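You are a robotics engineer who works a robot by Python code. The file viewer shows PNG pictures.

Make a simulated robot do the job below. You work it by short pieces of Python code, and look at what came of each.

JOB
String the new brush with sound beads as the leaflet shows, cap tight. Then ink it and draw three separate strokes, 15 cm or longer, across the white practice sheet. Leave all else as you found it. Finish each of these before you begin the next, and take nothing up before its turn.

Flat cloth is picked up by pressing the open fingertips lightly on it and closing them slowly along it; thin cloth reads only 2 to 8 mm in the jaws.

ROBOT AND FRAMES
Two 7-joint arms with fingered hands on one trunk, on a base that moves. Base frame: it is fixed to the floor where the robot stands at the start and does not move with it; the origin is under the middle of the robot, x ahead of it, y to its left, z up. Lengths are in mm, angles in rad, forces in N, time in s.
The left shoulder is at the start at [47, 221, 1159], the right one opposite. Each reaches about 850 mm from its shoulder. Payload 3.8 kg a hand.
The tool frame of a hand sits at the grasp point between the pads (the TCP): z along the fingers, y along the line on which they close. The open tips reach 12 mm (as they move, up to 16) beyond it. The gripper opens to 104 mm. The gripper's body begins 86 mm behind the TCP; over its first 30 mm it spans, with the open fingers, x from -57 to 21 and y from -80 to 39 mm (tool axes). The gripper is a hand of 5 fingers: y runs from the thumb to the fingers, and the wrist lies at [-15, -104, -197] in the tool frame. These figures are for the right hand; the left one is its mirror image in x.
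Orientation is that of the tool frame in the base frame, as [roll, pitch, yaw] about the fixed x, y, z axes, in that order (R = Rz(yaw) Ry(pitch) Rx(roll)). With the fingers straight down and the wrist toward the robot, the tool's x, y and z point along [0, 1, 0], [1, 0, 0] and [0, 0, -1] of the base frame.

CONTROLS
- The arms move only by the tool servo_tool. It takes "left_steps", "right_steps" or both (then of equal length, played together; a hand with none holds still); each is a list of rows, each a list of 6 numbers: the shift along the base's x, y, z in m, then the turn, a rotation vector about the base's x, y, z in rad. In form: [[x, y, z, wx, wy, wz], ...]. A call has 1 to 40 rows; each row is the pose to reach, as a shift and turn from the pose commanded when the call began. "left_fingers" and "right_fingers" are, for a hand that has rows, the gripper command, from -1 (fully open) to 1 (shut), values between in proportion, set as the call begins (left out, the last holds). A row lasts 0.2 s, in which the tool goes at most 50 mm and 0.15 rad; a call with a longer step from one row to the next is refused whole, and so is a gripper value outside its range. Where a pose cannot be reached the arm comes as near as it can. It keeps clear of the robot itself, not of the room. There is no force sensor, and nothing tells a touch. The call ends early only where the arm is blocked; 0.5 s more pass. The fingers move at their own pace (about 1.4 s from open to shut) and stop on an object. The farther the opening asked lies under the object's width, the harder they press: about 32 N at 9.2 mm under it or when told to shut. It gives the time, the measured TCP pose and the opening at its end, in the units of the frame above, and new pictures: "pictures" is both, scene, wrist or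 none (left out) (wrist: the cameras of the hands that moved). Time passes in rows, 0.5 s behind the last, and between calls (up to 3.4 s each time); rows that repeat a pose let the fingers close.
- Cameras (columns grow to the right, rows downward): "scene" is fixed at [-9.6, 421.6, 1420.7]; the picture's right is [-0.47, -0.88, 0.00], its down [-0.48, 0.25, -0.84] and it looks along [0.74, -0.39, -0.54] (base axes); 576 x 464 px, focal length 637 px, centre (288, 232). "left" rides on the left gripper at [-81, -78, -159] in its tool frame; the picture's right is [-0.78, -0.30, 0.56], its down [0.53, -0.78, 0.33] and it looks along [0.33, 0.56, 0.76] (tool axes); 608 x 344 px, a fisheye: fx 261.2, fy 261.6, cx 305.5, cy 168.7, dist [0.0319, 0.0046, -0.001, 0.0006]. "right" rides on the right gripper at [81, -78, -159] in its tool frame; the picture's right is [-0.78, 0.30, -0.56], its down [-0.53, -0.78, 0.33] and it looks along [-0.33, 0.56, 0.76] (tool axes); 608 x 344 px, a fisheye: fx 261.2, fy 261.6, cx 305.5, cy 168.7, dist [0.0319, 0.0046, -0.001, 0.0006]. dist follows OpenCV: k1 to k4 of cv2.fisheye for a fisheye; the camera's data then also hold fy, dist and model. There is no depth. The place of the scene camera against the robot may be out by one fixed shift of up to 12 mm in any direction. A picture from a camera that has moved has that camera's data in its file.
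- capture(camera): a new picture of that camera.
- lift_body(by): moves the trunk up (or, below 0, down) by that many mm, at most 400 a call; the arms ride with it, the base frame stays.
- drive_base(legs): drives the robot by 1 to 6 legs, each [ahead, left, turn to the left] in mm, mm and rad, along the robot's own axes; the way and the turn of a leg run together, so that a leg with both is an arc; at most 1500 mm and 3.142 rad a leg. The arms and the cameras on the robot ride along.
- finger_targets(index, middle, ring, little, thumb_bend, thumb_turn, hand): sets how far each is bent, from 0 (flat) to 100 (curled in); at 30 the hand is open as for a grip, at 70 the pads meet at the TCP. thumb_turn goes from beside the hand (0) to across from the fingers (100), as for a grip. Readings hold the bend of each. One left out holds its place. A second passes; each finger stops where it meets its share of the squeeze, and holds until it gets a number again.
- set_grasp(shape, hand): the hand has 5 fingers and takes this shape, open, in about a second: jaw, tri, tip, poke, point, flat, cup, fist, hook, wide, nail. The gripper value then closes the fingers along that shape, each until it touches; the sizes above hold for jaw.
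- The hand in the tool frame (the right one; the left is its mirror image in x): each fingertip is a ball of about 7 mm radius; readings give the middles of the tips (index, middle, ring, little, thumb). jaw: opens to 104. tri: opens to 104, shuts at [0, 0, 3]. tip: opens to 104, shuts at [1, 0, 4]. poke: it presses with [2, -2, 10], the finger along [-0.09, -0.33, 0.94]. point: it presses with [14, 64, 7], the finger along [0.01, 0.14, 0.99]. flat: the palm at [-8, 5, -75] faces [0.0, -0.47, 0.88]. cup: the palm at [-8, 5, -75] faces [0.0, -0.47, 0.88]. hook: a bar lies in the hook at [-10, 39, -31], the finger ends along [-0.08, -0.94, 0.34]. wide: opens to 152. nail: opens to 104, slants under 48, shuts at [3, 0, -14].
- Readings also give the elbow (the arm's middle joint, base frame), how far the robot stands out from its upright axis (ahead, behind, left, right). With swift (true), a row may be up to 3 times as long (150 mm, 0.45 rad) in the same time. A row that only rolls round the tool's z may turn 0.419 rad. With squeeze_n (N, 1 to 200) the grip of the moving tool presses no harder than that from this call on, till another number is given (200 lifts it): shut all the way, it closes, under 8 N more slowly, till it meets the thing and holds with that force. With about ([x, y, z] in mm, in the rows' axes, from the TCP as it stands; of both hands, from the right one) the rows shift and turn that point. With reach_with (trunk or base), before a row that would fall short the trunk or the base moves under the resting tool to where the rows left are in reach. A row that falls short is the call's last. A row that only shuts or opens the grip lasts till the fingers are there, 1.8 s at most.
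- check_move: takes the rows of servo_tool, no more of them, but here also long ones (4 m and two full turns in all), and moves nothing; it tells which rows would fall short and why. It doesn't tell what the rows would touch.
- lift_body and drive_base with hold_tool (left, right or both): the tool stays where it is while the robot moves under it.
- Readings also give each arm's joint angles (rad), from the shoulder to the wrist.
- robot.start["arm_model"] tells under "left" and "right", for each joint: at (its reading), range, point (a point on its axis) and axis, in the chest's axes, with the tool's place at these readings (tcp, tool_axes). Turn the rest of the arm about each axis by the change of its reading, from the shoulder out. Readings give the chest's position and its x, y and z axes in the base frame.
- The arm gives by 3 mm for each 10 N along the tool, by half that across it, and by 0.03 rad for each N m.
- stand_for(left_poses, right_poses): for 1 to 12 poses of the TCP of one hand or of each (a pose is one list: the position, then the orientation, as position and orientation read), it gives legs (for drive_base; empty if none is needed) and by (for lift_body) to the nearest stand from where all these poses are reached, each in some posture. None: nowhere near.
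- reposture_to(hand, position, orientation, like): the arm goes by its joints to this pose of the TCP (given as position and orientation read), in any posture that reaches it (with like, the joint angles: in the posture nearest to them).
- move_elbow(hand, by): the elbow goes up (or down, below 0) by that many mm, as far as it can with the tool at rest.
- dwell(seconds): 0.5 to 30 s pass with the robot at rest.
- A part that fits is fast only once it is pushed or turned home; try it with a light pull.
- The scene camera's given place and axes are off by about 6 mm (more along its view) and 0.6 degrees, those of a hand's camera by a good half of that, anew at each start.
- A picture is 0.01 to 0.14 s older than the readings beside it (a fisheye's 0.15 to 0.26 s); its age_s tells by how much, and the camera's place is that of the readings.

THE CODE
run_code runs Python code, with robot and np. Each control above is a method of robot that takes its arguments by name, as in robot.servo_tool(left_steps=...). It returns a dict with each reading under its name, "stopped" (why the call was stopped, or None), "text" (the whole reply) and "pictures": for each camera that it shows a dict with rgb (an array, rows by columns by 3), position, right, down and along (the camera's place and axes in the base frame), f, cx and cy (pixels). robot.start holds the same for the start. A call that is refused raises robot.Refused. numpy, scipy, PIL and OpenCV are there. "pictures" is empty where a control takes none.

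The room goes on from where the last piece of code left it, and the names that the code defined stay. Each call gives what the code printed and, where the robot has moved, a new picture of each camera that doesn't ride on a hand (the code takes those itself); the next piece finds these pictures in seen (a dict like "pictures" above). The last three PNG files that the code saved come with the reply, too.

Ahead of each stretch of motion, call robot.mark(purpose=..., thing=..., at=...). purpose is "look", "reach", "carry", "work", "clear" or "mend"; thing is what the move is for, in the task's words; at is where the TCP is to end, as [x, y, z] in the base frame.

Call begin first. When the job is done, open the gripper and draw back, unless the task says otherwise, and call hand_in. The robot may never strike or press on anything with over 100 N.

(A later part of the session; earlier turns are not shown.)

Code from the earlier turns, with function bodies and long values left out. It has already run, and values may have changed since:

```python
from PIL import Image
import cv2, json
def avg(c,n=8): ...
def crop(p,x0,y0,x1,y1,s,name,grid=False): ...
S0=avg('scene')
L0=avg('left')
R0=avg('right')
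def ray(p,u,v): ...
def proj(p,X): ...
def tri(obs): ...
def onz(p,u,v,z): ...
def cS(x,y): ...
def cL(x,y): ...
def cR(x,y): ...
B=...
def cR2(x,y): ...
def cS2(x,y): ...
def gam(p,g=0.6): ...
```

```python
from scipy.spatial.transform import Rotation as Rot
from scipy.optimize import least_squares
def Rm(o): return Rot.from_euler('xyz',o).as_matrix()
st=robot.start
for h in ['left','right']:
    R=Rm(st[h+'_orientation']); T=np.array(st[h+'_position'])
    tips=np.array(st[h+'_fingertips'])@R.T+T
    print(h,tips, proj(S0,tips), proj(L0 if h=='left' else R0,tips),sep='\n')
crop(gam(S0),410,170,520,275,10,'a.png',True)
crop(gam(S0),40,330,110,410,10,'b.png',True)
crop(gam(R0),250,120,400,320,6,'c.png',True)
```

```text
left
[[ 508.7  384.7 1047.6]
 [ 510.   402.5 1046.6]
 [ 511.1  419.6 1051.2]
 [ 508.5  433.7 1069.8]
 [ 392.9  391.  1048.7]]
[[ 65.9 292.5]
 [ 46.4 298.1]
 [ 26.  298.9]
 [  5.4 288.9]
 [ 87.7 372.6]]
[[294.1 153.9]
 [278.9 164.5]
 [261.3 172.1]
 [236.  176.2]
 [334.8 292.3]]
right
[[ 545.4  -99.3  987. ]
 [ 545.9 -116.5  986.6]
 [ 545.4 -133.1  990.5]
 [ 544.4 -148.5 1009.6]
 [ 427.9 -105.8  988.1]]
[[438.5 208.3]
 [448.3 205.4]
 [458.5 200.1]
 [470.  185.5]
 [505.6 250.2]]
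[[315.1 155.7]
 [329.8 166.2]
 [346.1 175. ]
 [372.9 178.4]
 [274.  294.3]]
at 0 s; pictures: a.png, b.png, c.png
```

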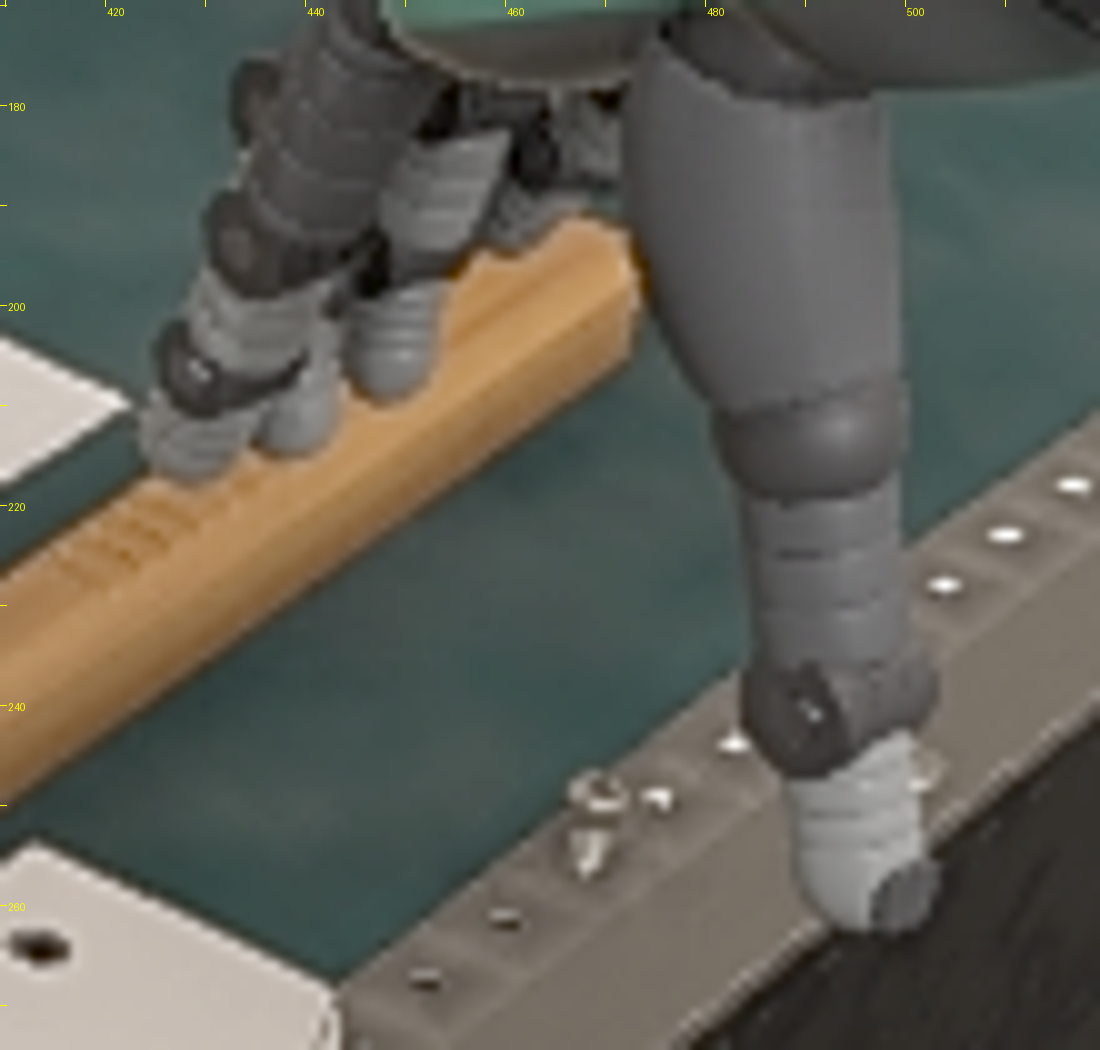

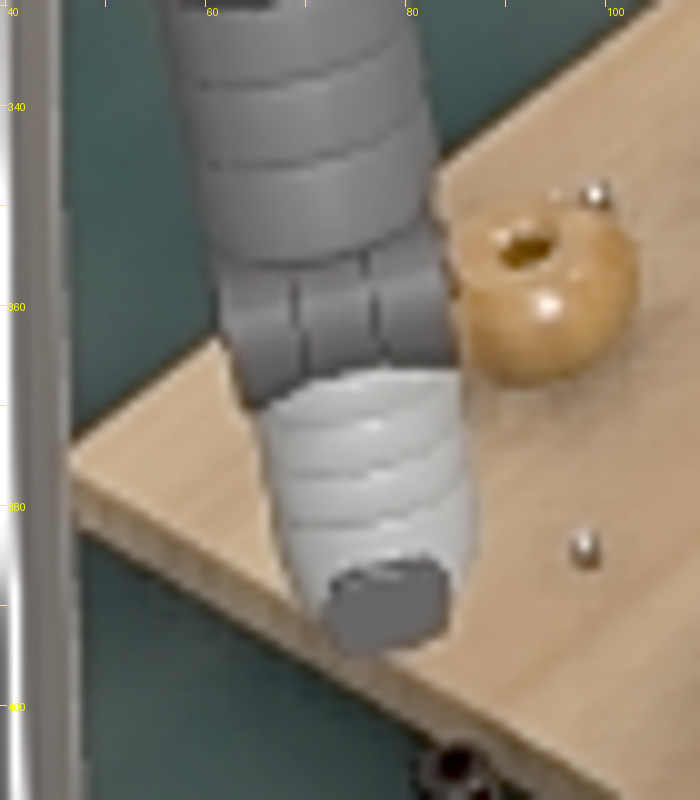

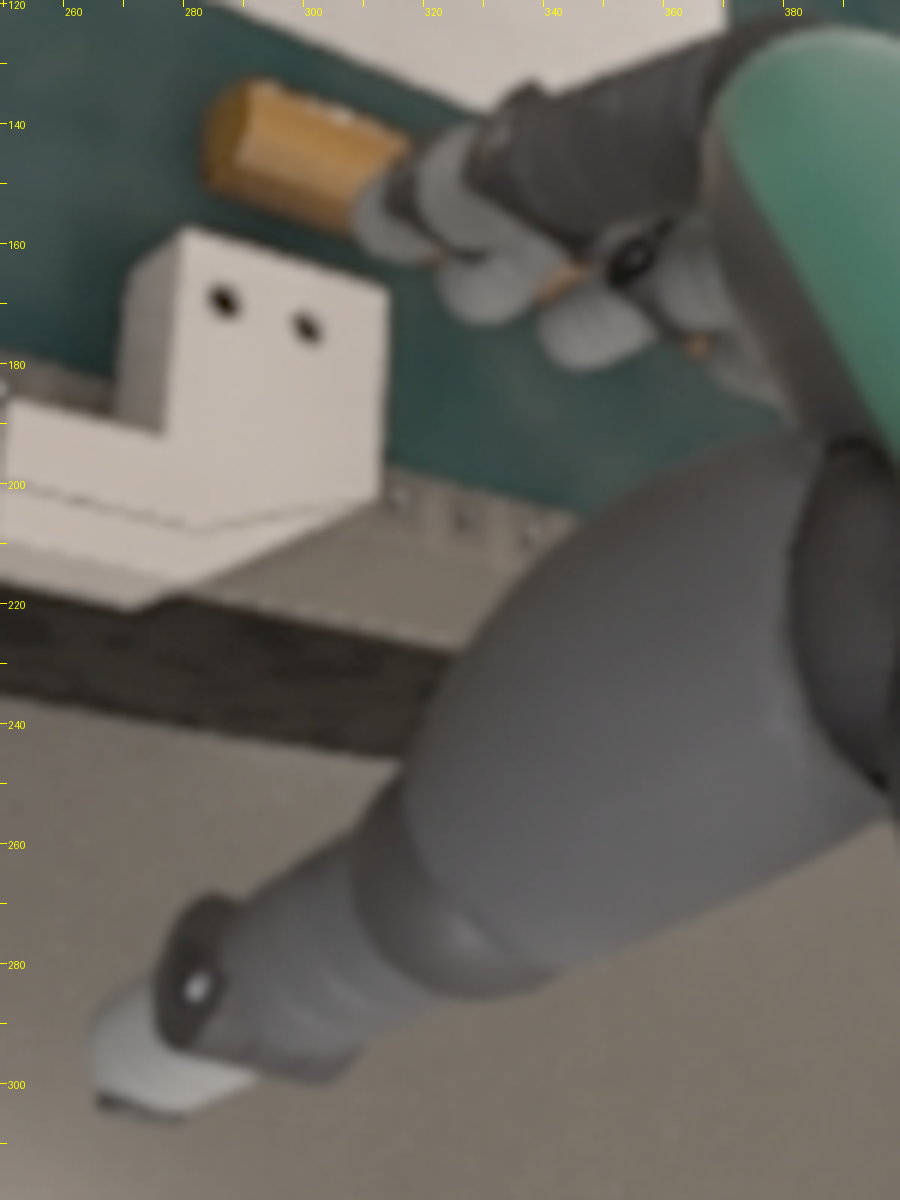

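```python
def adj(p,dx,dr):
    q=dict(p); M=Rot.from_rotvec(dr).as_matrix()
    q['position']=p['position']+dx
    for k in ['right','down','along']: q[k]=M@p[k]
    return q
tipsR=np.array(st['right_fingertips'])@Rm(st['right_orientation']).T+st['right_position']
tipsL=np.array(st['left_fingertips'])@Rm(st['left_orientation']).T+st['left_position']
fixed=[(0,tipsR[0],428.5,212.5),(0,tipsR[1],438.3,210.3),(0,tipsR[2],448.5,205),(0,tipsR[4],494.8,255.8),(0,tipsL[4],76.5,384.5),
       (2,tipsR[0],315.5,156),(2,tipsR[1],330,166),(2,tipsR[2],347,174),(2,tipsR[4],274,294.5)]
B['blkR_h1']=[(S0,200+1024/5-.5,170+505/5-.5),(R0,250+225/6-.5,120+301/6-.5)]
B['blkR_h2']=[(S0,200+1070/5-.5,170+474/5-.5),(R0,250+307/6-.5,120+329/6-.5)]
cams=[S0,L0,R0]; idx={id(S0):0,id(L0):1,id(R0):2}
keys=list(B)
x0=np.concatenate([np.zeros(18),[819,815]]+[tri(B[k])[0] for k in keys])
def res(x):
    C=[adj(cams[i],x[6*i:6*i+3],x[6*i+3:6*i+6]/1000) for i in range(3)]
    r=[x[0:3]/8,x[3:6]/7,x[6:9]/2.2,x[9:12]/4,x[12:15]/2.2,x[15:18]/4]
    for j,k in enumerate(keys):
        X=x[20+3*j:23+3*j]
        for p,u,v in B[k]: r.append((proj(C[idx[id(p)]],X)-[u,v])/(0.3 if len(k)==2 else .7))
        if len(k)==2: r.append([(X[2]-(x[18] if k[0] in 'ork' else x[19]))/.3])
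    for c,X,u,v in fixed: r.append((proj(C[c],X)-[u,v])/1.2)
    return np.concatenate(r)
s=least_squares(res,x0); x=s.x
print(s.cost,x[:18].reshape(3,6),x[18:20])
C0=[adj(cams[i],x[6*i:6*i+3],x[6*i+3:6*i+6]/1000) for i in range(3)]
W={k:x[20+3*j:23+3*j] for j,k in enumerate(keys)}
for k in keys: print(k,W[k],[np.round(proj(C0[idx[id(p)]],W[k])-[u,v],1) for p,u,v in B[k]])
print([np.round(proj(C0[c],X)-[u,v],1) for c,X,u,v in fixed])
Sc,Lc,Rc=C0
for k,o in {'leaf_bl':[cS2(428,1258),cR2(350,340)],'leaf_br':[cS2(1086,810),cR2(921,613)],'leaf_tr':[cS2(803,50),cR2(1189,210)]}.items():
    X,e=tri([(C0[idx[id(p)]],u,v) for p,u,v in o]); print(k,X,e)
```

```text
21.086377263835914 [[  4.3  -4.7   6.9  -5.    5.5 -10.5]
 [ -2.2   1.2   1.4   2.6  -0.1  -0.4]
 [  1.   -0.2  -0.6   3.3   0.4  -5.9]] [825.7 821.4]
o1 [660.6 344.8 825.7] [array([-0.1,  0. ]), array([ 0.1, -0. ])]
oX [578.1 328.4 825.7] [array([ 0.1, -0.2]), array([-0.1,  0.3])]
o2 [606.4 214.2 825.6] [array([0.2, 0.2]), array([0.2, 0. ]), array([-0. , -0.5])]
o3 [684.7 157.6 825.7] [array([0.1, 0.2]), array([-0.2, -0.3]), array([-0.1, -0.1])]
o4 [781.5  64.2 825.8] [array([-0.2, -0.3]), array([-0.1,  0.4])]
r1 [673.8 295.7 825.8] [array([0.1, 0.3]), array([-0.1, -0.1]), array([ 0.1, -0.1])]
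r2 [638.1 279.1 825.8] [array([-0.1, -0. ]), array([0. , 0.1]), array([0.1, 0.1])]
r3 [772.6 154.2 825.8] [array([0.2, 0.1]), array([-0.2,  0.2]), array([ 0.1, -0.1])]
k1 [588.2 275.  825.8] [array([-0.1,  0.1]), array([-0.1, -0.1]), array([0. , 0.3])]
k2 [737.2 214.3 825.7] [array([0.2, 0.2]), array([-0.2, -0.3]), array([-0.1, -0.1])]
g1 [542.  292.1 821.4] [array([-0.2,  0.1]), array([ 0.3, -0. ]), array([ 0.1, -0.1])]
g2 [704.  248.5 821.4] [array([-0. , -0.1]), array([-0.1, -0. ]), array([-0. ,  0.1])]
g3 [724.  170.3 821.3] [array([ 0.1, -0. ]), array([ 0. , -0.1]), array([-0.1, -0.2])]
g4 [736.6 118.8 821.3] [array([-0.1,  0. ]), array([0.2, 0.1]), array([ 0.1, -0.1])]
w1 [680.7 199.3 821.4] [array([-0.1, -0. ]), array([0., 0.]), array([0. , 0.1])]
w2 [624.9 173.  821.4] [array([-0.1, -0.1]), array([-0.1,  0.1]), array([0. , 0.2])]
w3 [642.9 126.  821.4] [array([-0.2, -0.3]), array([0.1, 0.2]), array([-0. ,  0.2])]
cap [658.8 235.5 826.7] [array([-0. , -0.1]), array([-0. , -0.1]), array([-0.1,  0.1])]
c_nl [499.3 314.3 821.6] [array([0.3, 0. ]), array([-0.4,  0.1])]
c_fl [669.9 405.3 815.2] [array([-0.1, -0.1]), array([0.2, 0.1])]
c_nr [684.6 -15.3 817.7] [array([0.3, 0.1]), array([-0. ,  0.3]), array([ 0.1, -0.4])]
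tip [749.1  90.3 823.5] [array([-0.5, -0.6]), array([0.4, 0.2]), array([-0.1,  0.4])]
blkR_h1 [ 619.6 -135.5  831.9] [array([-0.1, -0. ]), array([0. , 0.1])]
blkR_h2 [ 627.  -159.6  831.1] [array([-0., -0.]), array([0., 0.])]
[array([0.1, 1. ]), array([0.1, 0.2]), array([0.1, 0.2]), array([0.4, 0.2]), array([-0.9, -1.4]), array([-0.3, -0.6]), array([-0. , -0.1]), array([-0.6,  0.7]), array([0.7, 0.6])]
leaf_bl [869.  -78.5 807.8] [array([-0.1, -0.2]), array([-0.1,  0.2])]
leaf_br [1049.3 -469.5  799.5] [array([ 0. , -0.1]), array([-0.1,  0. ])]
leaf_tr [1176.3 -401.8 1064.8] [array([-0.2,  0.2]), array([0.2, 0.1])]
at 0 s; pictures: none, as the robot has not moved
```

```python
def topdown(p,z,xr,yr,s,name=None,g=0.7,step=100):
    xs=np.arange(xr[1],xr[0],-1/s); ys=np.arange(yr[1],yr[0],-1/s)
    Y,X=np.meshgrid(ys,xs); P3=np.stack([X,Y,np.full_like(X,z)],-1)
    uv=proj(p,P3).astype(np.float32)
    im=cv2.remap(gam(p,g)['rgb'],uv[...,0],uv[...,1],cv2.INTER_CUBIC)
    im=np.ascontiguousarray(im)
    for x in range(int(np.ceil(xr[0]/step)*step),int(xr[1]),step):
        r=int((xr[1]-x)*s); cv2.line(im,(0,r),(12,r),(255,255,0),1); cv2.putText(im,str(x),(14,r+4),0,.4,(255,255,0))
        for y in range(int(np.ceil(yr[0]/step)*step),int(yr[1]),step):
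            c=int((yr[1]-y)*s); cv2.drawMarker(im,(c,r),(255,255,0),0,5)
    for y in range(int(np.ceil(yr[0]/step)*step),int(yr[1]),step):
        c=int((yr[1]-y)*s); cv2.putText(im,str(y),(c-12,12),0,.4,(255,255,0))
    if name: Image.fromarray(im).save(name)
    return im
topdown(Sc,805,(300,1700),(-900,800),0.8,'a.png')
topdown(Lc,805,(200,1700),(-500,1300),0.7,'b.png')
topdown(Rc,805,(300,1500),(-900,500),0.9,'c.png');
```

```text
at 0 s; pictures: a.png, b.png, c.png
```

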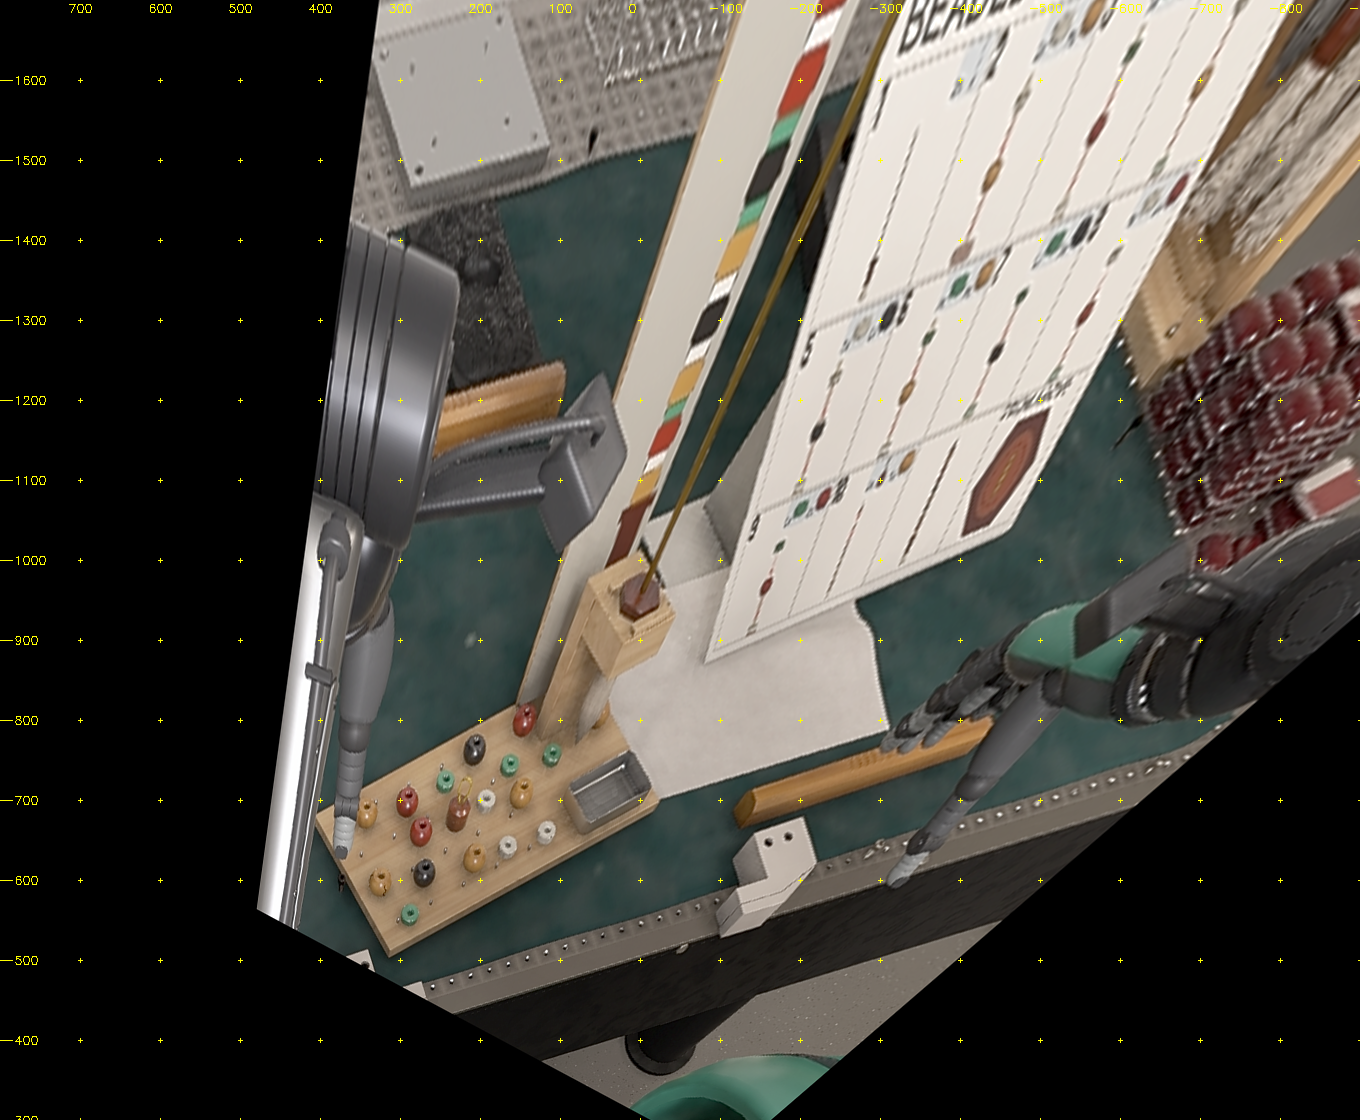

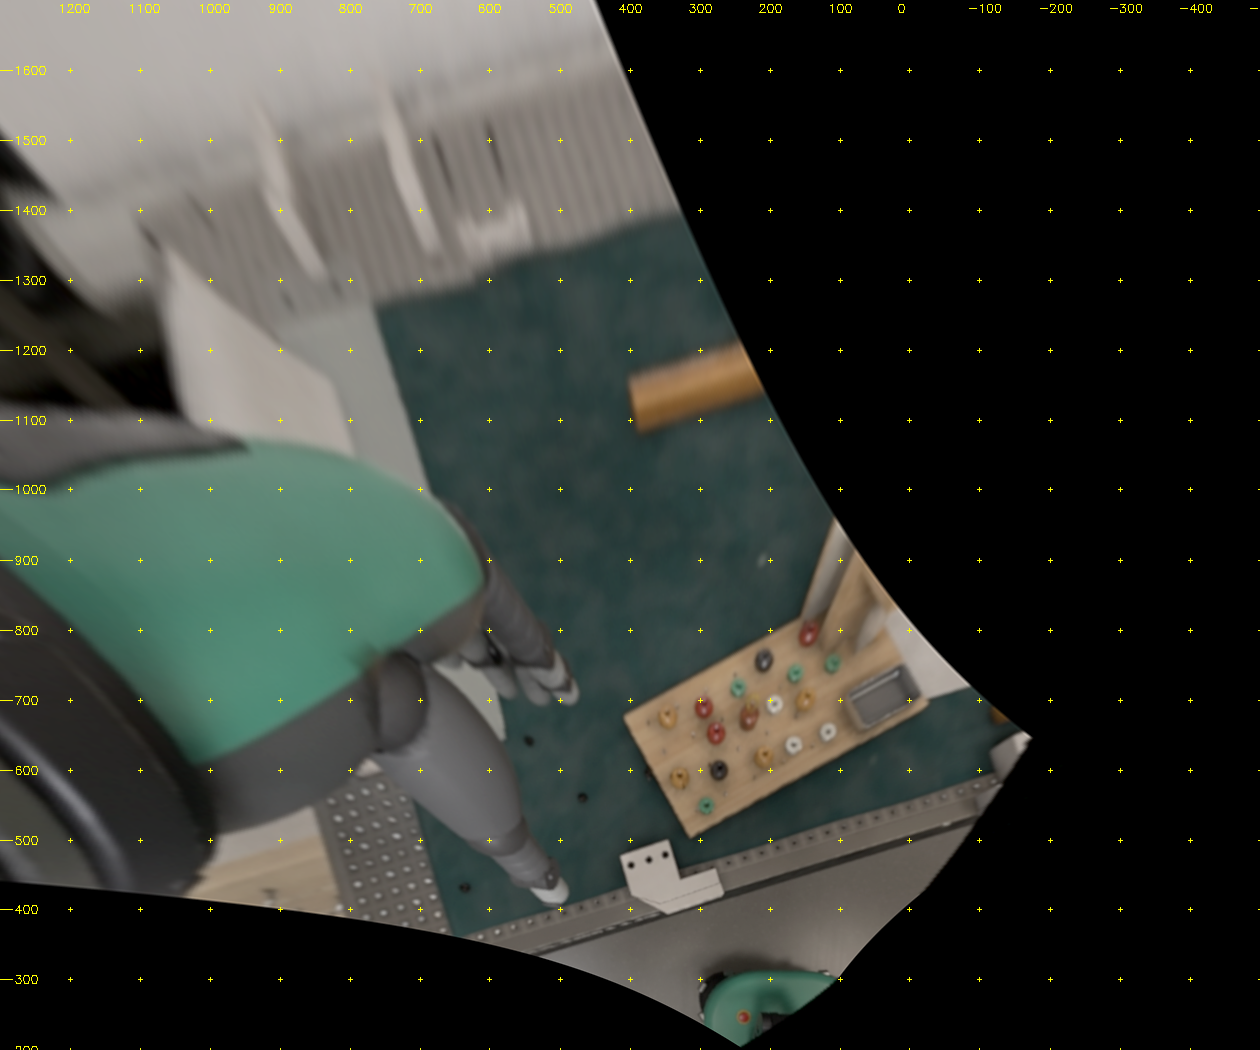

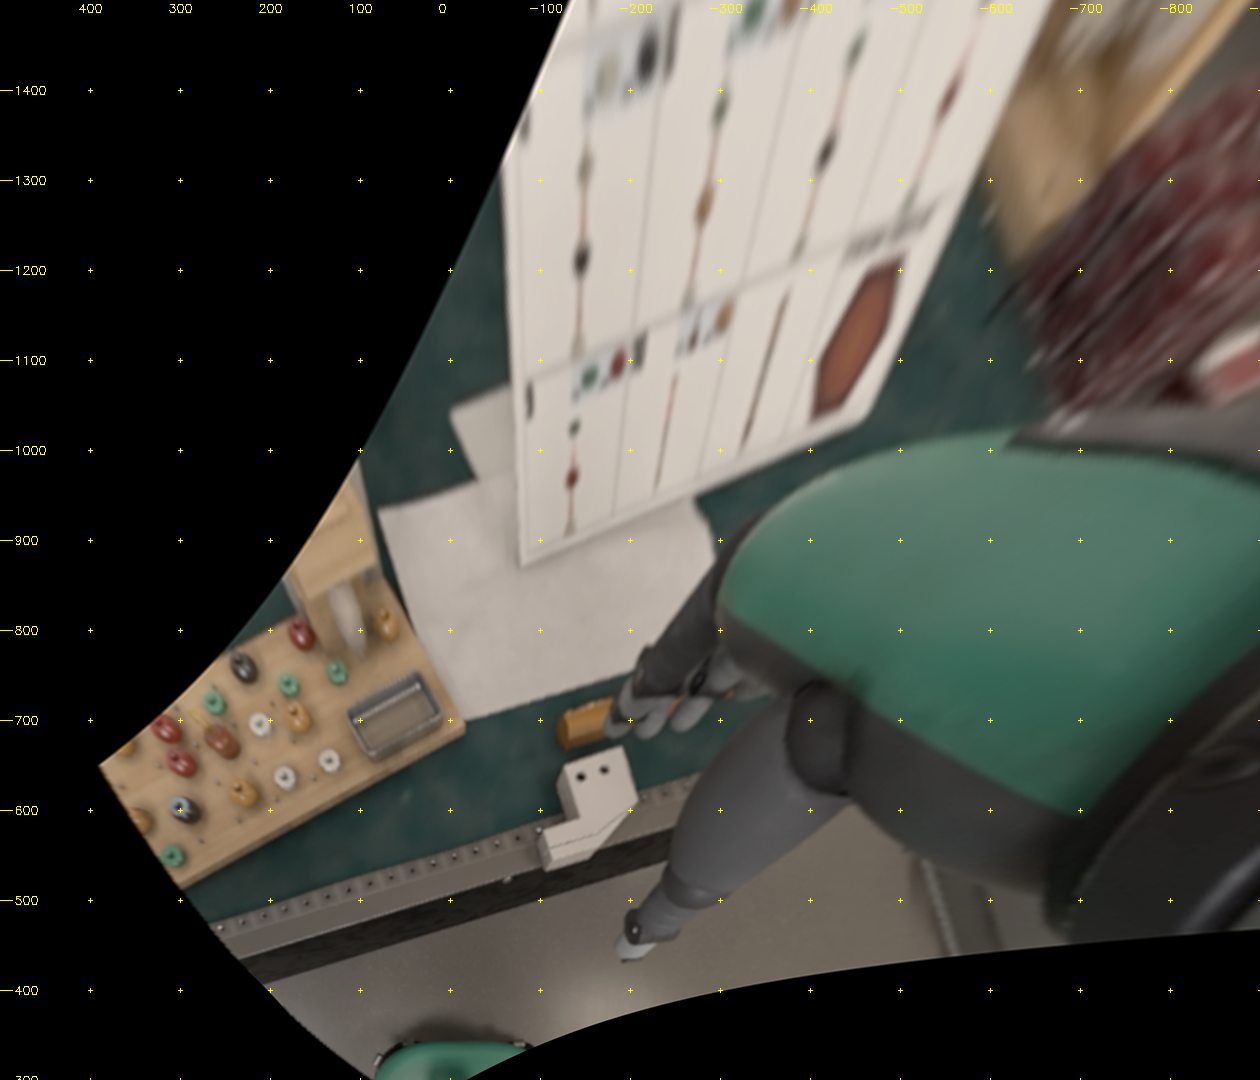

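```python
S1=avg('scene',30); L1=avg('left',30); R1=avg('right',30)
crop(gam(R1),170,0,270,60,12,'a.png',True)
crop(gam(L1),370,0,470,60,12,'b.png',True)
src=np.float32([cS2(58,325)[1:],cS2(803,50)[1:],cS2(1086,810)[1:],cS2(428,1258)[1:]])
src[0]=cS2(30,335)[1:]
H=cv2.getPerspectiveTransform(src,np.float32([[40,40],[1440,40],[1440,1040],[40,1040]]))
Image.fromarray(cv2.warpPerspective(S1['rgb'],H,(1480,1080),flags=cv2.INTER_CUBIC)).save('c.png')
```

```text
at 0 s; pictures: a.png, b.png, c.png
```

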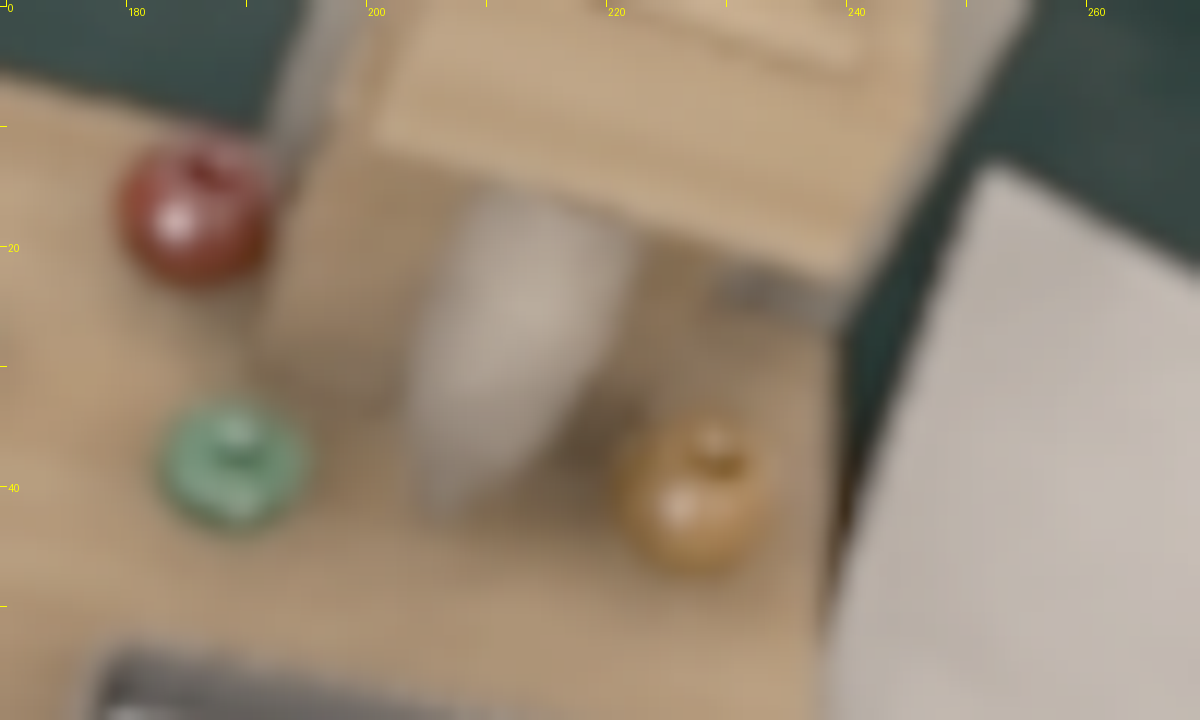

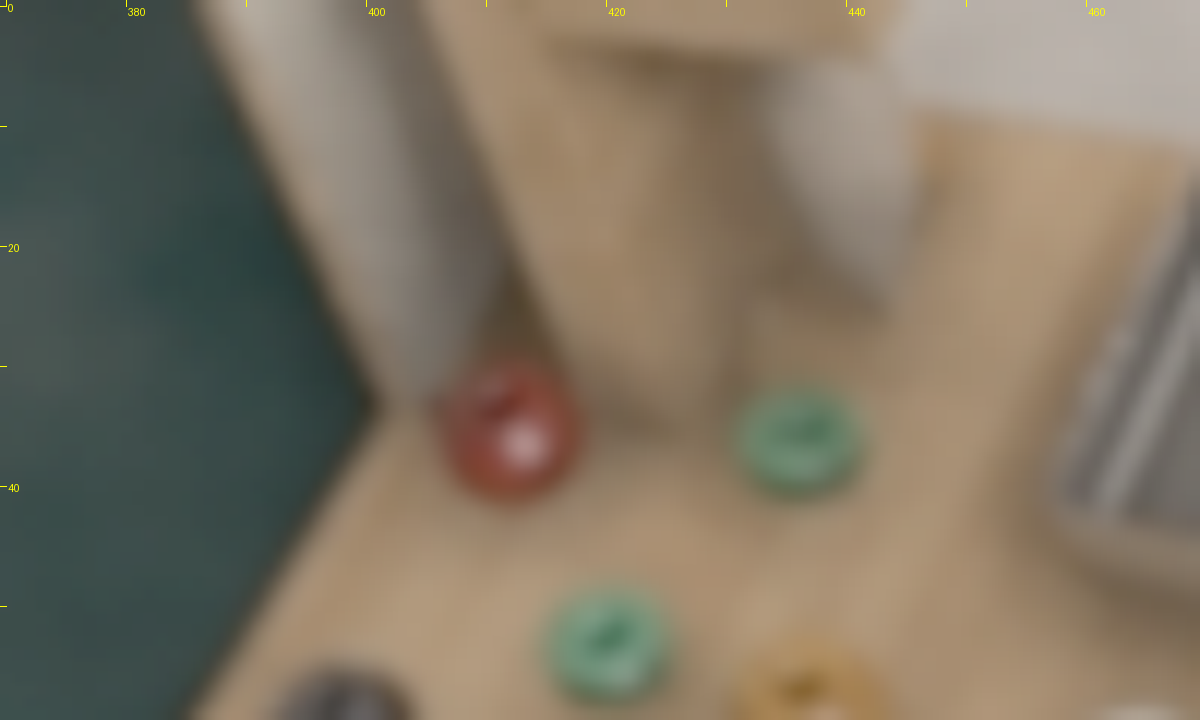

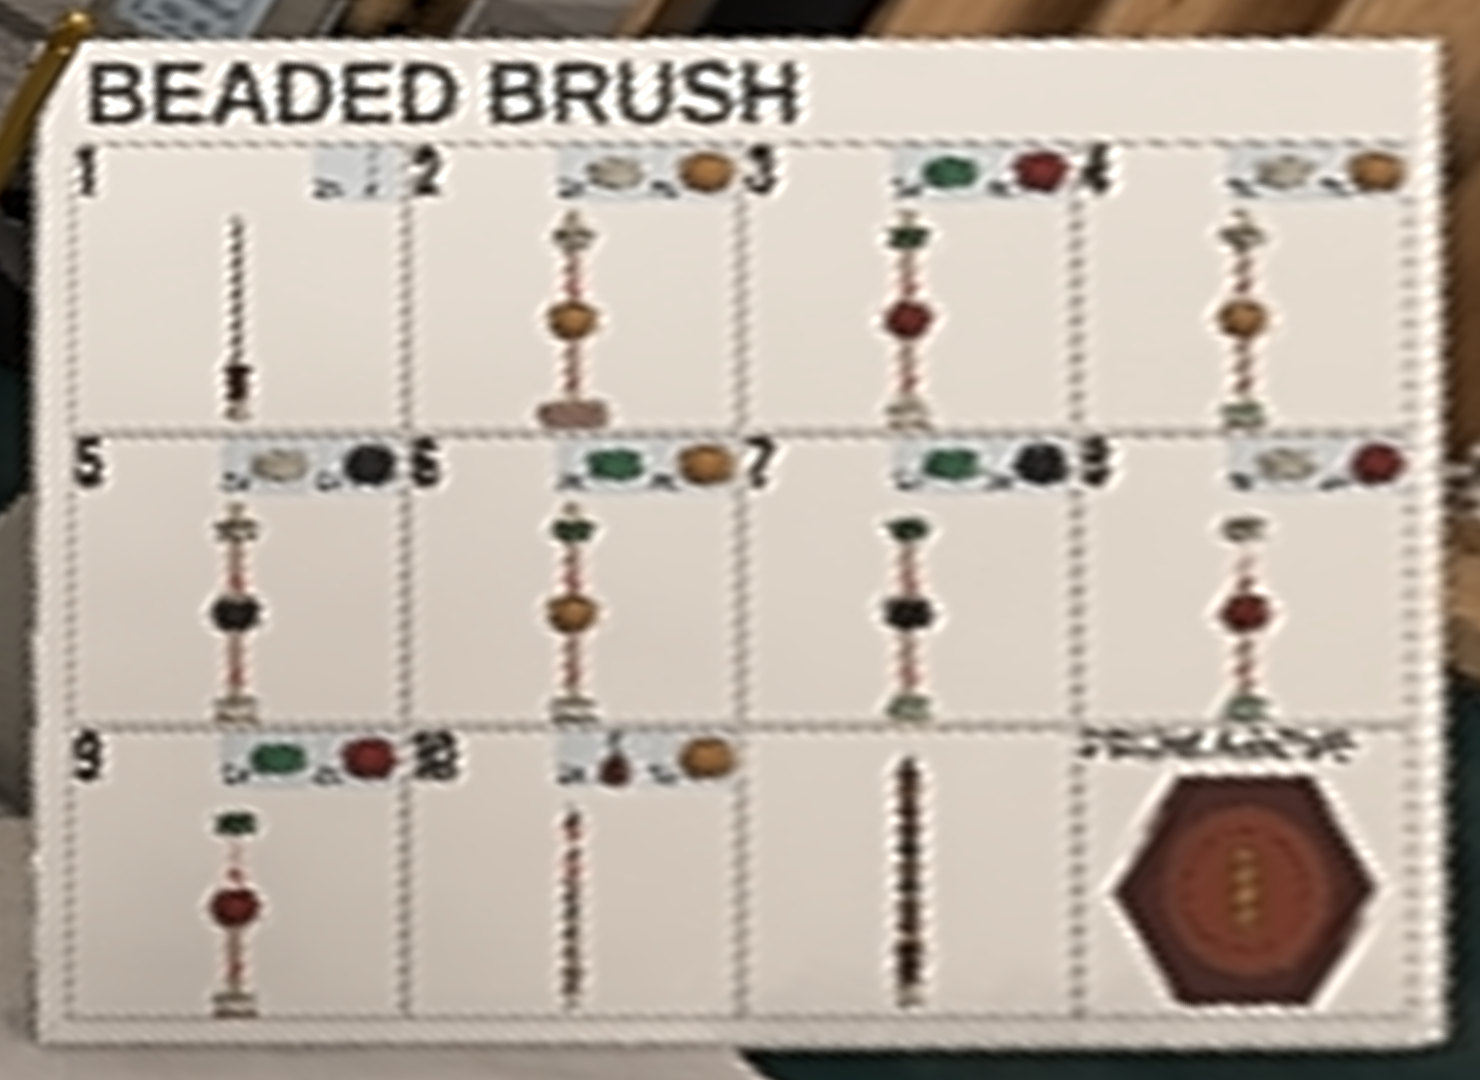

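```python
def onvert(p,u,v,xy):
    d=ray(p,u,v); o=p['position']; t=((np.array(xy)-o[:2])@d[:2])/(d[:2]@d[:2]); return o+t*d
def onplane(p,u,v,P0,n):
    d=ray(p,u,v); o=p['position']; return o+d*((np.array(P0)-o)@n)/(d@n)
def cb(x,y): return (155+x/5-.5,15+y/5-.5)
print('rod top',onvert(Sc,*cb(388,222),(749,90)),'rod base',onvert(Sc,*cb(415,966),(749,90)),'hair tip',onvert(Sc,*cb(427,1288),(749,90)))
print('strip foot',onz(Sc,*cb(163,1275),817),onz(Lc,370+395/12-.5,405/12-.5,817),onz(Rc,170+840/12-.5,330/12-.5,817))
f=onz(Sc,*cb(163,1275),817)
print('strip top l',onvert(Sc,*cb(66,130),f[:2]))
for z in [1160,1170,1180,1190]: print(z,onz(Sc,*cb(66,130),z),onz(Sc,*cb(299,45),z))
print('post feet',onz(Sc,*cb(298,1320),817),onz(Sc,*cb(255,1300),817),onz(Rc,170+255/12-.5,355/12-.5,817),onz(Rc,170+640/12-.5,420/12-.5,817))
for z in [920,925,930]:
    print(z,[onz(Sc,*cb(*q),z) for q in [(235,990),(430,1065),(550,975),(352,910),(283,1012)]])
print('tray',[onz(Sc,*cS(*q)[1:],832) for q in [(1045,235),(1190,295),(1340,150),(1205,92)]])
print('board',[onz(Sc,*cS(*q)[1:],817) for q in [(577,973),(36,655),(1388,163)]])
M=st['arm_model']
def fk(hand,q,chest_p,chest_R,full=False):
    m=M[hand]; R=np.eye(3); t=np.zeros(3); pts=[]
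    for i in range(7):
        p=np.array(m['point'][i]); a=np.array(m['axis'][i]); a=a/np.linalg.norm(a)
        pts.append(R@p+t)
        Ri=Rot.from_rotvec(a*(q[i]-m['at'][i])).as_matrix()
        t=R@(p-Ri@p)+t; R=R@Ri
    T=R@np.array(m['tcp'])+t; RR=R@np.array(m['tool_axes']).T
    if full: return chest_R@T+chest_p, chest_R@RR, np.array(pts)@chest_R.T+chest_p
    return chest_R@T+chest_p, chest_R@RR
cp=np.array(st['chest position']); cR_=np.array(st['chest axes']).T
print(fk('right',st['right_joint angles'],cp,cR_,True))
```

```text
rod top [ 748.5   88.8 1166.4] rod base [748.9  89.8 941.5] hair tip [749.1  90.2 822.3]
strip foot [802.  159.7 817. ] [804.8 160.4 817. ] [847.6  71.7 817. ]
strip top l [ 800.8  156.1 1185.7]
1160 [ 886.4  128.4 1160. ] [ 940.6   33.  1160. ]
1170 [ 853.1  139.2 1170. ] [ 905.3   47.3 1170. ]
1180 [ 819.8  150.  1180. ] [ 869.9   61.7 1180. ]
1190 [ 786.5  160.8 1190. ] [ 834.6   76.  1190. ]
post feet [759.3 130.6 817. ] [775.5 138.6 817. ] [762.5 132.4 817. ] [799.3  82.7 817. ]
920 [array([794.9, 130.3, 920. ]), array([727.8,  95.4, 920. ]), array([757.8,  40.5, 920. ]), array([823.7,  78.4, 920. ]), array([776. , 122.3, 920. ])]
925 [array([787. , 133.1, 925. ]), array([720.6,  98.6, 925. ]), array([750.3,  44.2, 925. ]), array([815.6,  81.8, 925. ]), array([768.3, 125.2, 925. ])]
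930 [array([779.1, 135.9, 930. ]), array([713.4, 101.7, 930. ]), array([742.7,  47.9, 930. ]), array([807.4,  85.1, 930. ]), array([760.6, 128.1, 930. ])]
tray [array([686.3, 104.6, 832. ]), array([640.8,  79.3, 832. ]), array([681.8,   4.9, 832. ]), array([729. ,  27.6, 832. ])]
board [array([503.3, 313.8, 817. ]), array([667.6, 405.3, 817. ]), array([686. , -15.6, 817. ])]
(array([ 488.4, -104.5,  991.5]), array([[-0.,  1.,  0.],
       [ 1.,  0.,  0.],
       [ 0.,  0., -1.]]), array([[  47.3, -151.4, 1159.1],
       [  47.3, -220.4, 1159.1],
       [  94.2, -232.3, 1086.1],
       [ 227.3, -249. ,  929. ],
       [ 295.2, -206. , 1002.9],
       [ 383.7, -119.9, 1188.6],
       [ 416.8, -119.8, 1144.7]]))
at 0 s; pictures: none, as the robot has not moved
```

```python
rod=np.array([749.,90.]); ang=np.radians(27.3); nv=np.array([np.cos(ang),np.sin(ang)]); tv=np.array([-np.sin(ang),np.cos(ang)])
for k in keys[:18]: print(k,np.round([(W[k][:2]-rod)@nv,(W[k][:2]-rod)@tv],1),end=' | ')
print()
print('estop',tri([(Lc,550.3,314.8),(Rc,55,331)]))
print('front l',tri([(Lc,502,311),(Rc,38.5,284)]),'front r',tri([(Lc,597,227),(Rc,162,336)]))
Rdown=np.array([[0,1,0],[1,0,0],[0,0,-1.]])
def Rz(a): return Rot.from_rotvec([0,0,a]).as_matrix()
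def Rtool(yaw,lean=0,pitch=0):
    # yaw of tool y from base x; lean>0: top of hand goes to the left; pitch>0: top of hand goes back
    return Rz(np.radians(yaw))@Rot.from_rotvec([-np.radians(lean),0,0]).as_matrix()@Rot.from_rotvec([0,-np.radians(pitch),0]).as_matrix()@Rdown
def fkfast(hand,q):
    m=M[hand]; R=np.eye(3); t=np.zeros(3)
    for i in range(7):
        p=MP[hand][i]; K=MK[hand][i]; a=q[i]-m['at'][i]
        Ri=np.eye(3)+np.sin(a)*K+(1-np.cos(a))*K@K
        t=R@(p-Ri@p)+t; R=R@Ri
    return R@MT[hand]+t, R@MR[hand]
MP={h:np.array(M[h]['point']) for h in M}; MT={h:np.array(M[h]['tcp']) for h in M}; MR={h:np.array(M[h]['tool_axes']).T for h in M}
def sk(a):
    a=np.array(a)/np.linalg.norm(a); return np.array([[0,-a[2],a[1]],[a[2],0,-a[0]],[-a[1],a[0],0]])
MK={h:[sk(a) for a in M[h]['axis']] for h in M}
def ik(hand,T,R,cp,cR,q0=None):
    Tc=cR.T@(np.array(T)-cp); Rc_=cR.T@R; rg=np.array(M[hand]['range']); mid=rg.mean(1); hw=(rg[:,1]-rg[:,0])/2
    if q0 is None: q0=np.clip(np.array(M[hand]['at']),rg[:,0]+.05,rg[:,1]-.05)
    def f(q):
        t,r=fkfast(hand,q); E=r@Rc_.T
        return np.concatenate([(t-Tc),200*(E-np.eye(3)).ravel(),2*((q-mid)/hw)**3])
    s=least_squares(f,q0,bounds=(rg[:,0],rg[:,1]),max_nfev=60)
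    return s.x,np.linalg.norm(s.fun[:12]),np.min(np.minimum(s.x-rg[:,0],rg[:,1]-s.x))
def stance(x,y,h,dz=0):
    Z=Rz(np.radians(h)); return Z@(cp+[0,0,dz])+[x,y,0],Z@cR_
tests=[('o1',W['o1'],27),('o1',W['o1'],60),('g1',W['g1'],27),('g1',W['g1'],70),('k2',W['k2'],27),('r3',W['r3'],27),('o4',W['o4'],0),('rod',[749,90,1200],27),('rod',[749,90,1200],-20),('rod',[749,90,1200],90)]
np.set_printoptions(precision=2)
for sx in [(0,0,0,0),(120,0,16,0),(130,30,16,0),(160,-90,27,0),(120,0,16,80),(150,0,16,50),(100,100,10,50)]:
    c,r=stance(*sx); out=[]
    for n_,T,yw in tests:
        q,e,m=ik('right',T,Rtool(yw),c,r); out.append(f'{n_}/{yw}:{e:.0f},{m:.2f}')
    print(sx,' '.join(out))
```

```text
o1 [ 38.3 266.9] | oX [-42.5 290.2] | o2 [-69.8 175.8] | o3 [-26.2  89.5] | o4 [ 17.  -37.8] | r1 [ 27.5 217.3] | r2 [-11.8 218.9] | r3 [50.4 46.2] | k1 [-58.  238.2] | k2 [ 46.5 115.9] | g1 [-91.2 274.5] | g2 [ 32.7 161.5] | g3 [14.6 82.8] | g4 [ 2.2 31.3] | w1 [-10.6 128.4] | w2 [-72.2 130.7] | w3 [-77.8  80.7] | cap [-13.4 170.7] | 
estop (array([ 83.9, 139.7, 263.5]), [array([-0.2, -0.3]), array([-0.1,  0.4])])
front l (array([159.3, 271.1, 173.2]), [array([-0.1, -0.1]), array([-0. ,  0.1])]) front r (array([ 215.9, -173.2,  188.7]), [array([0.2, 0.2]), array([ 0.1, -0.3])])
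(0, 0, 0, 0) o1/27:115,0.00 o1/60:118,0.00 g1/27:23,0.00 g1/70:24,0.00 k2/27:87,0.00 r3/27:89,0.05 o4/0:65,0.08 rod/27:65,0.13 rod/-20:80,0.00 rod/90:126,0.16
(120, 0, 16, 0) o1/27:0,0.06 o1/60:0,0.15 g1/27:0,0.39 g1/70:0,0.53 k2/27:0,0.47 r3/27:0,0.60 o4/0:0,0.65 rod/27:0,0.30 rod/-20:0,0.00 rod/90:0,0.36
(130, 30, 16, 0) o1/27:0,0.26 o1/60:0,0.33 g1/27:0,0.50 g1/70:0,0.61 k2/27:0,0.58 r3/27:0,0.70 o4/0:0,0.62 rod/27:0,0.28 rod/-20:4,0.00 rod/90:0,0.37
(160, -90, 27, 0) o1/27:7,0.00 o1/60:0,0.10 g1/27:0,0.30 g1/70:0,0.46 k2/27:0,0.50 r3/27:0,0.68 o4/0:0,0.49 rod/27:0,0.24 rod/-20:20,0.00 rod/90:0,0.40
(120, 0, 16, 80) o1/27:12,0.00 o1/60:10,0.00 g1/27:0,0.36 g1/70:0,0.49 k2/27:0,0.39 r3/27:0,0.57 o4/0:0,0.66 rod/27:0,0.43 rod/-20:0,0.00 rod/90:0,0.50
(150, 0, 16, 50) o1/27:0,0.07 o1/60:0,0.17 g1/27:0,0.37 g1/70:0,0.52 k2/27:0,0.46 r3/27:0,0.60 o4/0:0,0.70 rod/27:0,0.34 rod/-20:12,0.00 rod/90:0,0.47
(100, 100, 10, 50) o1/27:0,0.27 o1/60:0,0.32 g1/27:0,0.57 g1/70:0,0.66 k2/27:0,0.52 r3/27:0,0.64 o4/0:0,0.73 rod/27:0,0.42 rod/-20:0,0.00 rod/90:0,0.34
at 0 s; pictures: none, as the robot has not moved
```

```python
from PIL import ImageDraw
def sheet(p,names,pts,r=14,s=10,cols=5,name='a.png',g=0.8):
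    q=gam(p,g); n=len(names); rows=(n+cols-1)//cols; w=2*r*s
    out=Image.new('RGB',(cols*w,rows*w))
    for i,(k,X) in enumerate(zip(names,pts)):
        u,v=proj(p,X)
        Mx=np.float32([[s,0,w/2-u*s],[0,s,w/2-v*s]])
        im=Image.fromarray(cv2.warpAffine(q['rgb'],Mx,(w,w),flags=cv2.INTER_LANCZOS4)); ImageDraw.Draw(im).text((3,3),k,fill=(255,255,0))
        out.paste(im,((i%cols)*w,(i//cols)*w))
    out.save(name)
q=dict(Sc); q['rgb']=S1['rgb']
sheet(q,keys[:18],[W[k] for k in keys[:18]])
```

```text
at 0 s; pictures: a.png
```

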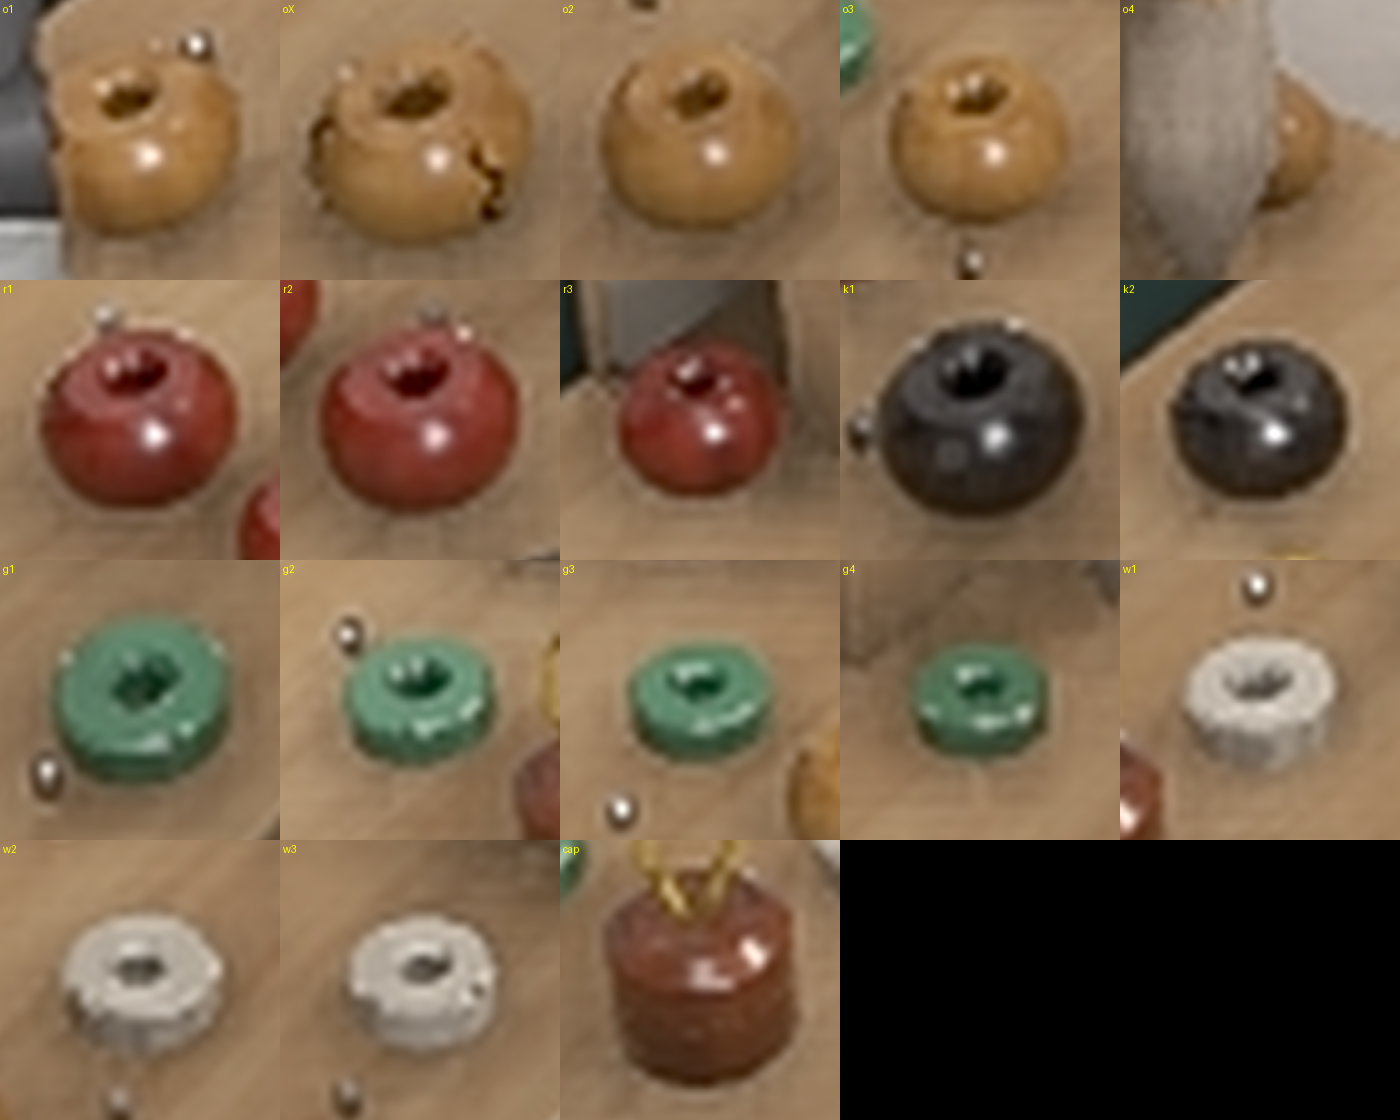

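```python
robot.mark(purpose='reach',thing='first amber bead',at=[627,63,991])
r=robot.drive_base(legs=[[132,12,0.279]]); print(r['text'])
r=robot.set_grasp(shape='tip',hand='right'); print(r['text'])
rd=r
S2=avg('scene'); R2=avg('right'); L2=avg('left')
print({k:v for k,v in S2.items() if k!='rgb'})
crop(gam(S2,.8),0,0,576,464,2.2,'a.png'); crop(gam(R2,.8),0,0,608,344,2,'b.png'); crop(gam(L2,.8),0,0,608,344,2,'c.png')
```

```text
clock: 2.1
left_position: [464.7, 529.8, 1047.7]
left_orientation: [-3.139, -0.001, 1.843]
left_opening: 103.7
left_shape: jaw
left_bend: [30.0, 30.0, 30.0, 30.0, 30.0, 97.0]
left_fingertips: [[-6.3, 57.6, 3.3], [11.5, 58.9, 4.3], [28.6, 60.0, -0.3], [42.7, 57.4, -18.9], [0.0, -58.2, 2.2]]
left_joint angles: [0.466, 0.887, 0.321, 2.094, 0.967, -1.829, 0.223]
left_elbow: [140.8, 501.5, 1001.3]
right_position: [634.0, 60.6, 989.4]
right_orientation: [-3.14, 0.0, 1.844]
right_opening: 103.7
right_shape: jaw
right_bend: [30.0, 30.0, 30.0, 30.0, 30.0, 97.0]
right_fingertips: [[5.9, 58.6, 3.7], [-11.3, 59.1, 4.1], [-27.9, 58.6, 0.1], [-43.3, 57.5, -19.0], [-0.4, -58.9, 2.6]]
right_joint angles: [0.696, 0.136, -0.384, 2.133, 0.108, -2.009, 0.442]
right_elbow: [422.2, -151.6, 928.3]
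trunk travel left (down, up): [-236.0, 220.0]
robot x, y, heading: [137.7, 32.2, 0.275]
stands out: [565.0, 372.0, 527.0, 330.0]
chest position: [141.6, 33.2, 1164.4]
chest axes: [[0.9551, 0.2669, -0.1287], [-0.2692, 0.9631, -0.0002], [0.1239, 0.0348, 0.9917]]
clock: 3.0
left_position: [463.3, 529.4, 1049.0]
left_orientation: [-3.141, -0.001, 1.843]
left_opening: 103.7
left_shape: jaw
left_bend: [30.0, 30.0, 30.0, 30.0, 30.0, 97.0]
left_fingertips: [[-6.3, 57.6, 3.3], [11.5, 58.9, 4.3], [28.6, 60.0, -0.3], [42.7, 57.4, -18.9], [0.0, -58.2, 2.2]]
left_joint angles: [0.468, 0.887, 0.321, 2.094, 0.967, -1.829, 0.223]
left_elbow: [140.8, 501.5, 1001.3]
right_position: [631.4, 60.8, 990.7]
right_orientation: [3.141, 0.0, 1.844]
right_opening: 103.4
right_shape: tip
right_bend: [31.0, 92.0, 93.0, 92.0, 30.0, 97.0]
right_fingertips: [[1.2, 57.7, 2.6], [-8.5, -3.2, -45.9], [-24.8, -7.2, -52.8], [-37.0, -9.9, -56.6], [-0.4, -58.9, 2.6]]
right_joint angles: [0.696, 0.136, -0.384, 2.133, 0.106, -2.009, 0.442]
right_elbow: [422.2, -151.6, 928.3]
trunk travel left (down, up): [-236.0, 220.0]
robot x, y, heading: [137.5, 32.1, 0.275]
stands out: [555.0, 372.0, 527.0, 330.0]
chest position: [141.8, 32.8, 1164.1]
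chest axes: [[0.9553, 0.2667, -0.1278], [-0.2689, 0.9632, -0.0001], [0.1231, 0.0344, 0.9918]]
{'position': array([  -9.6,  421.6, 1420.7]), 'right': array([-0.47, -0.88,  0.  ]), 'down': array([-0.48,  0.25, -0.84]), 'along': array([ 0.74, -0.39, -0.54]), 'f': 637.4, 'cx': 288.0, 'cy': 232.0, 'age_s': 0.082}
at 3 s; pictures: scene, a.png, b.png, c.png
```

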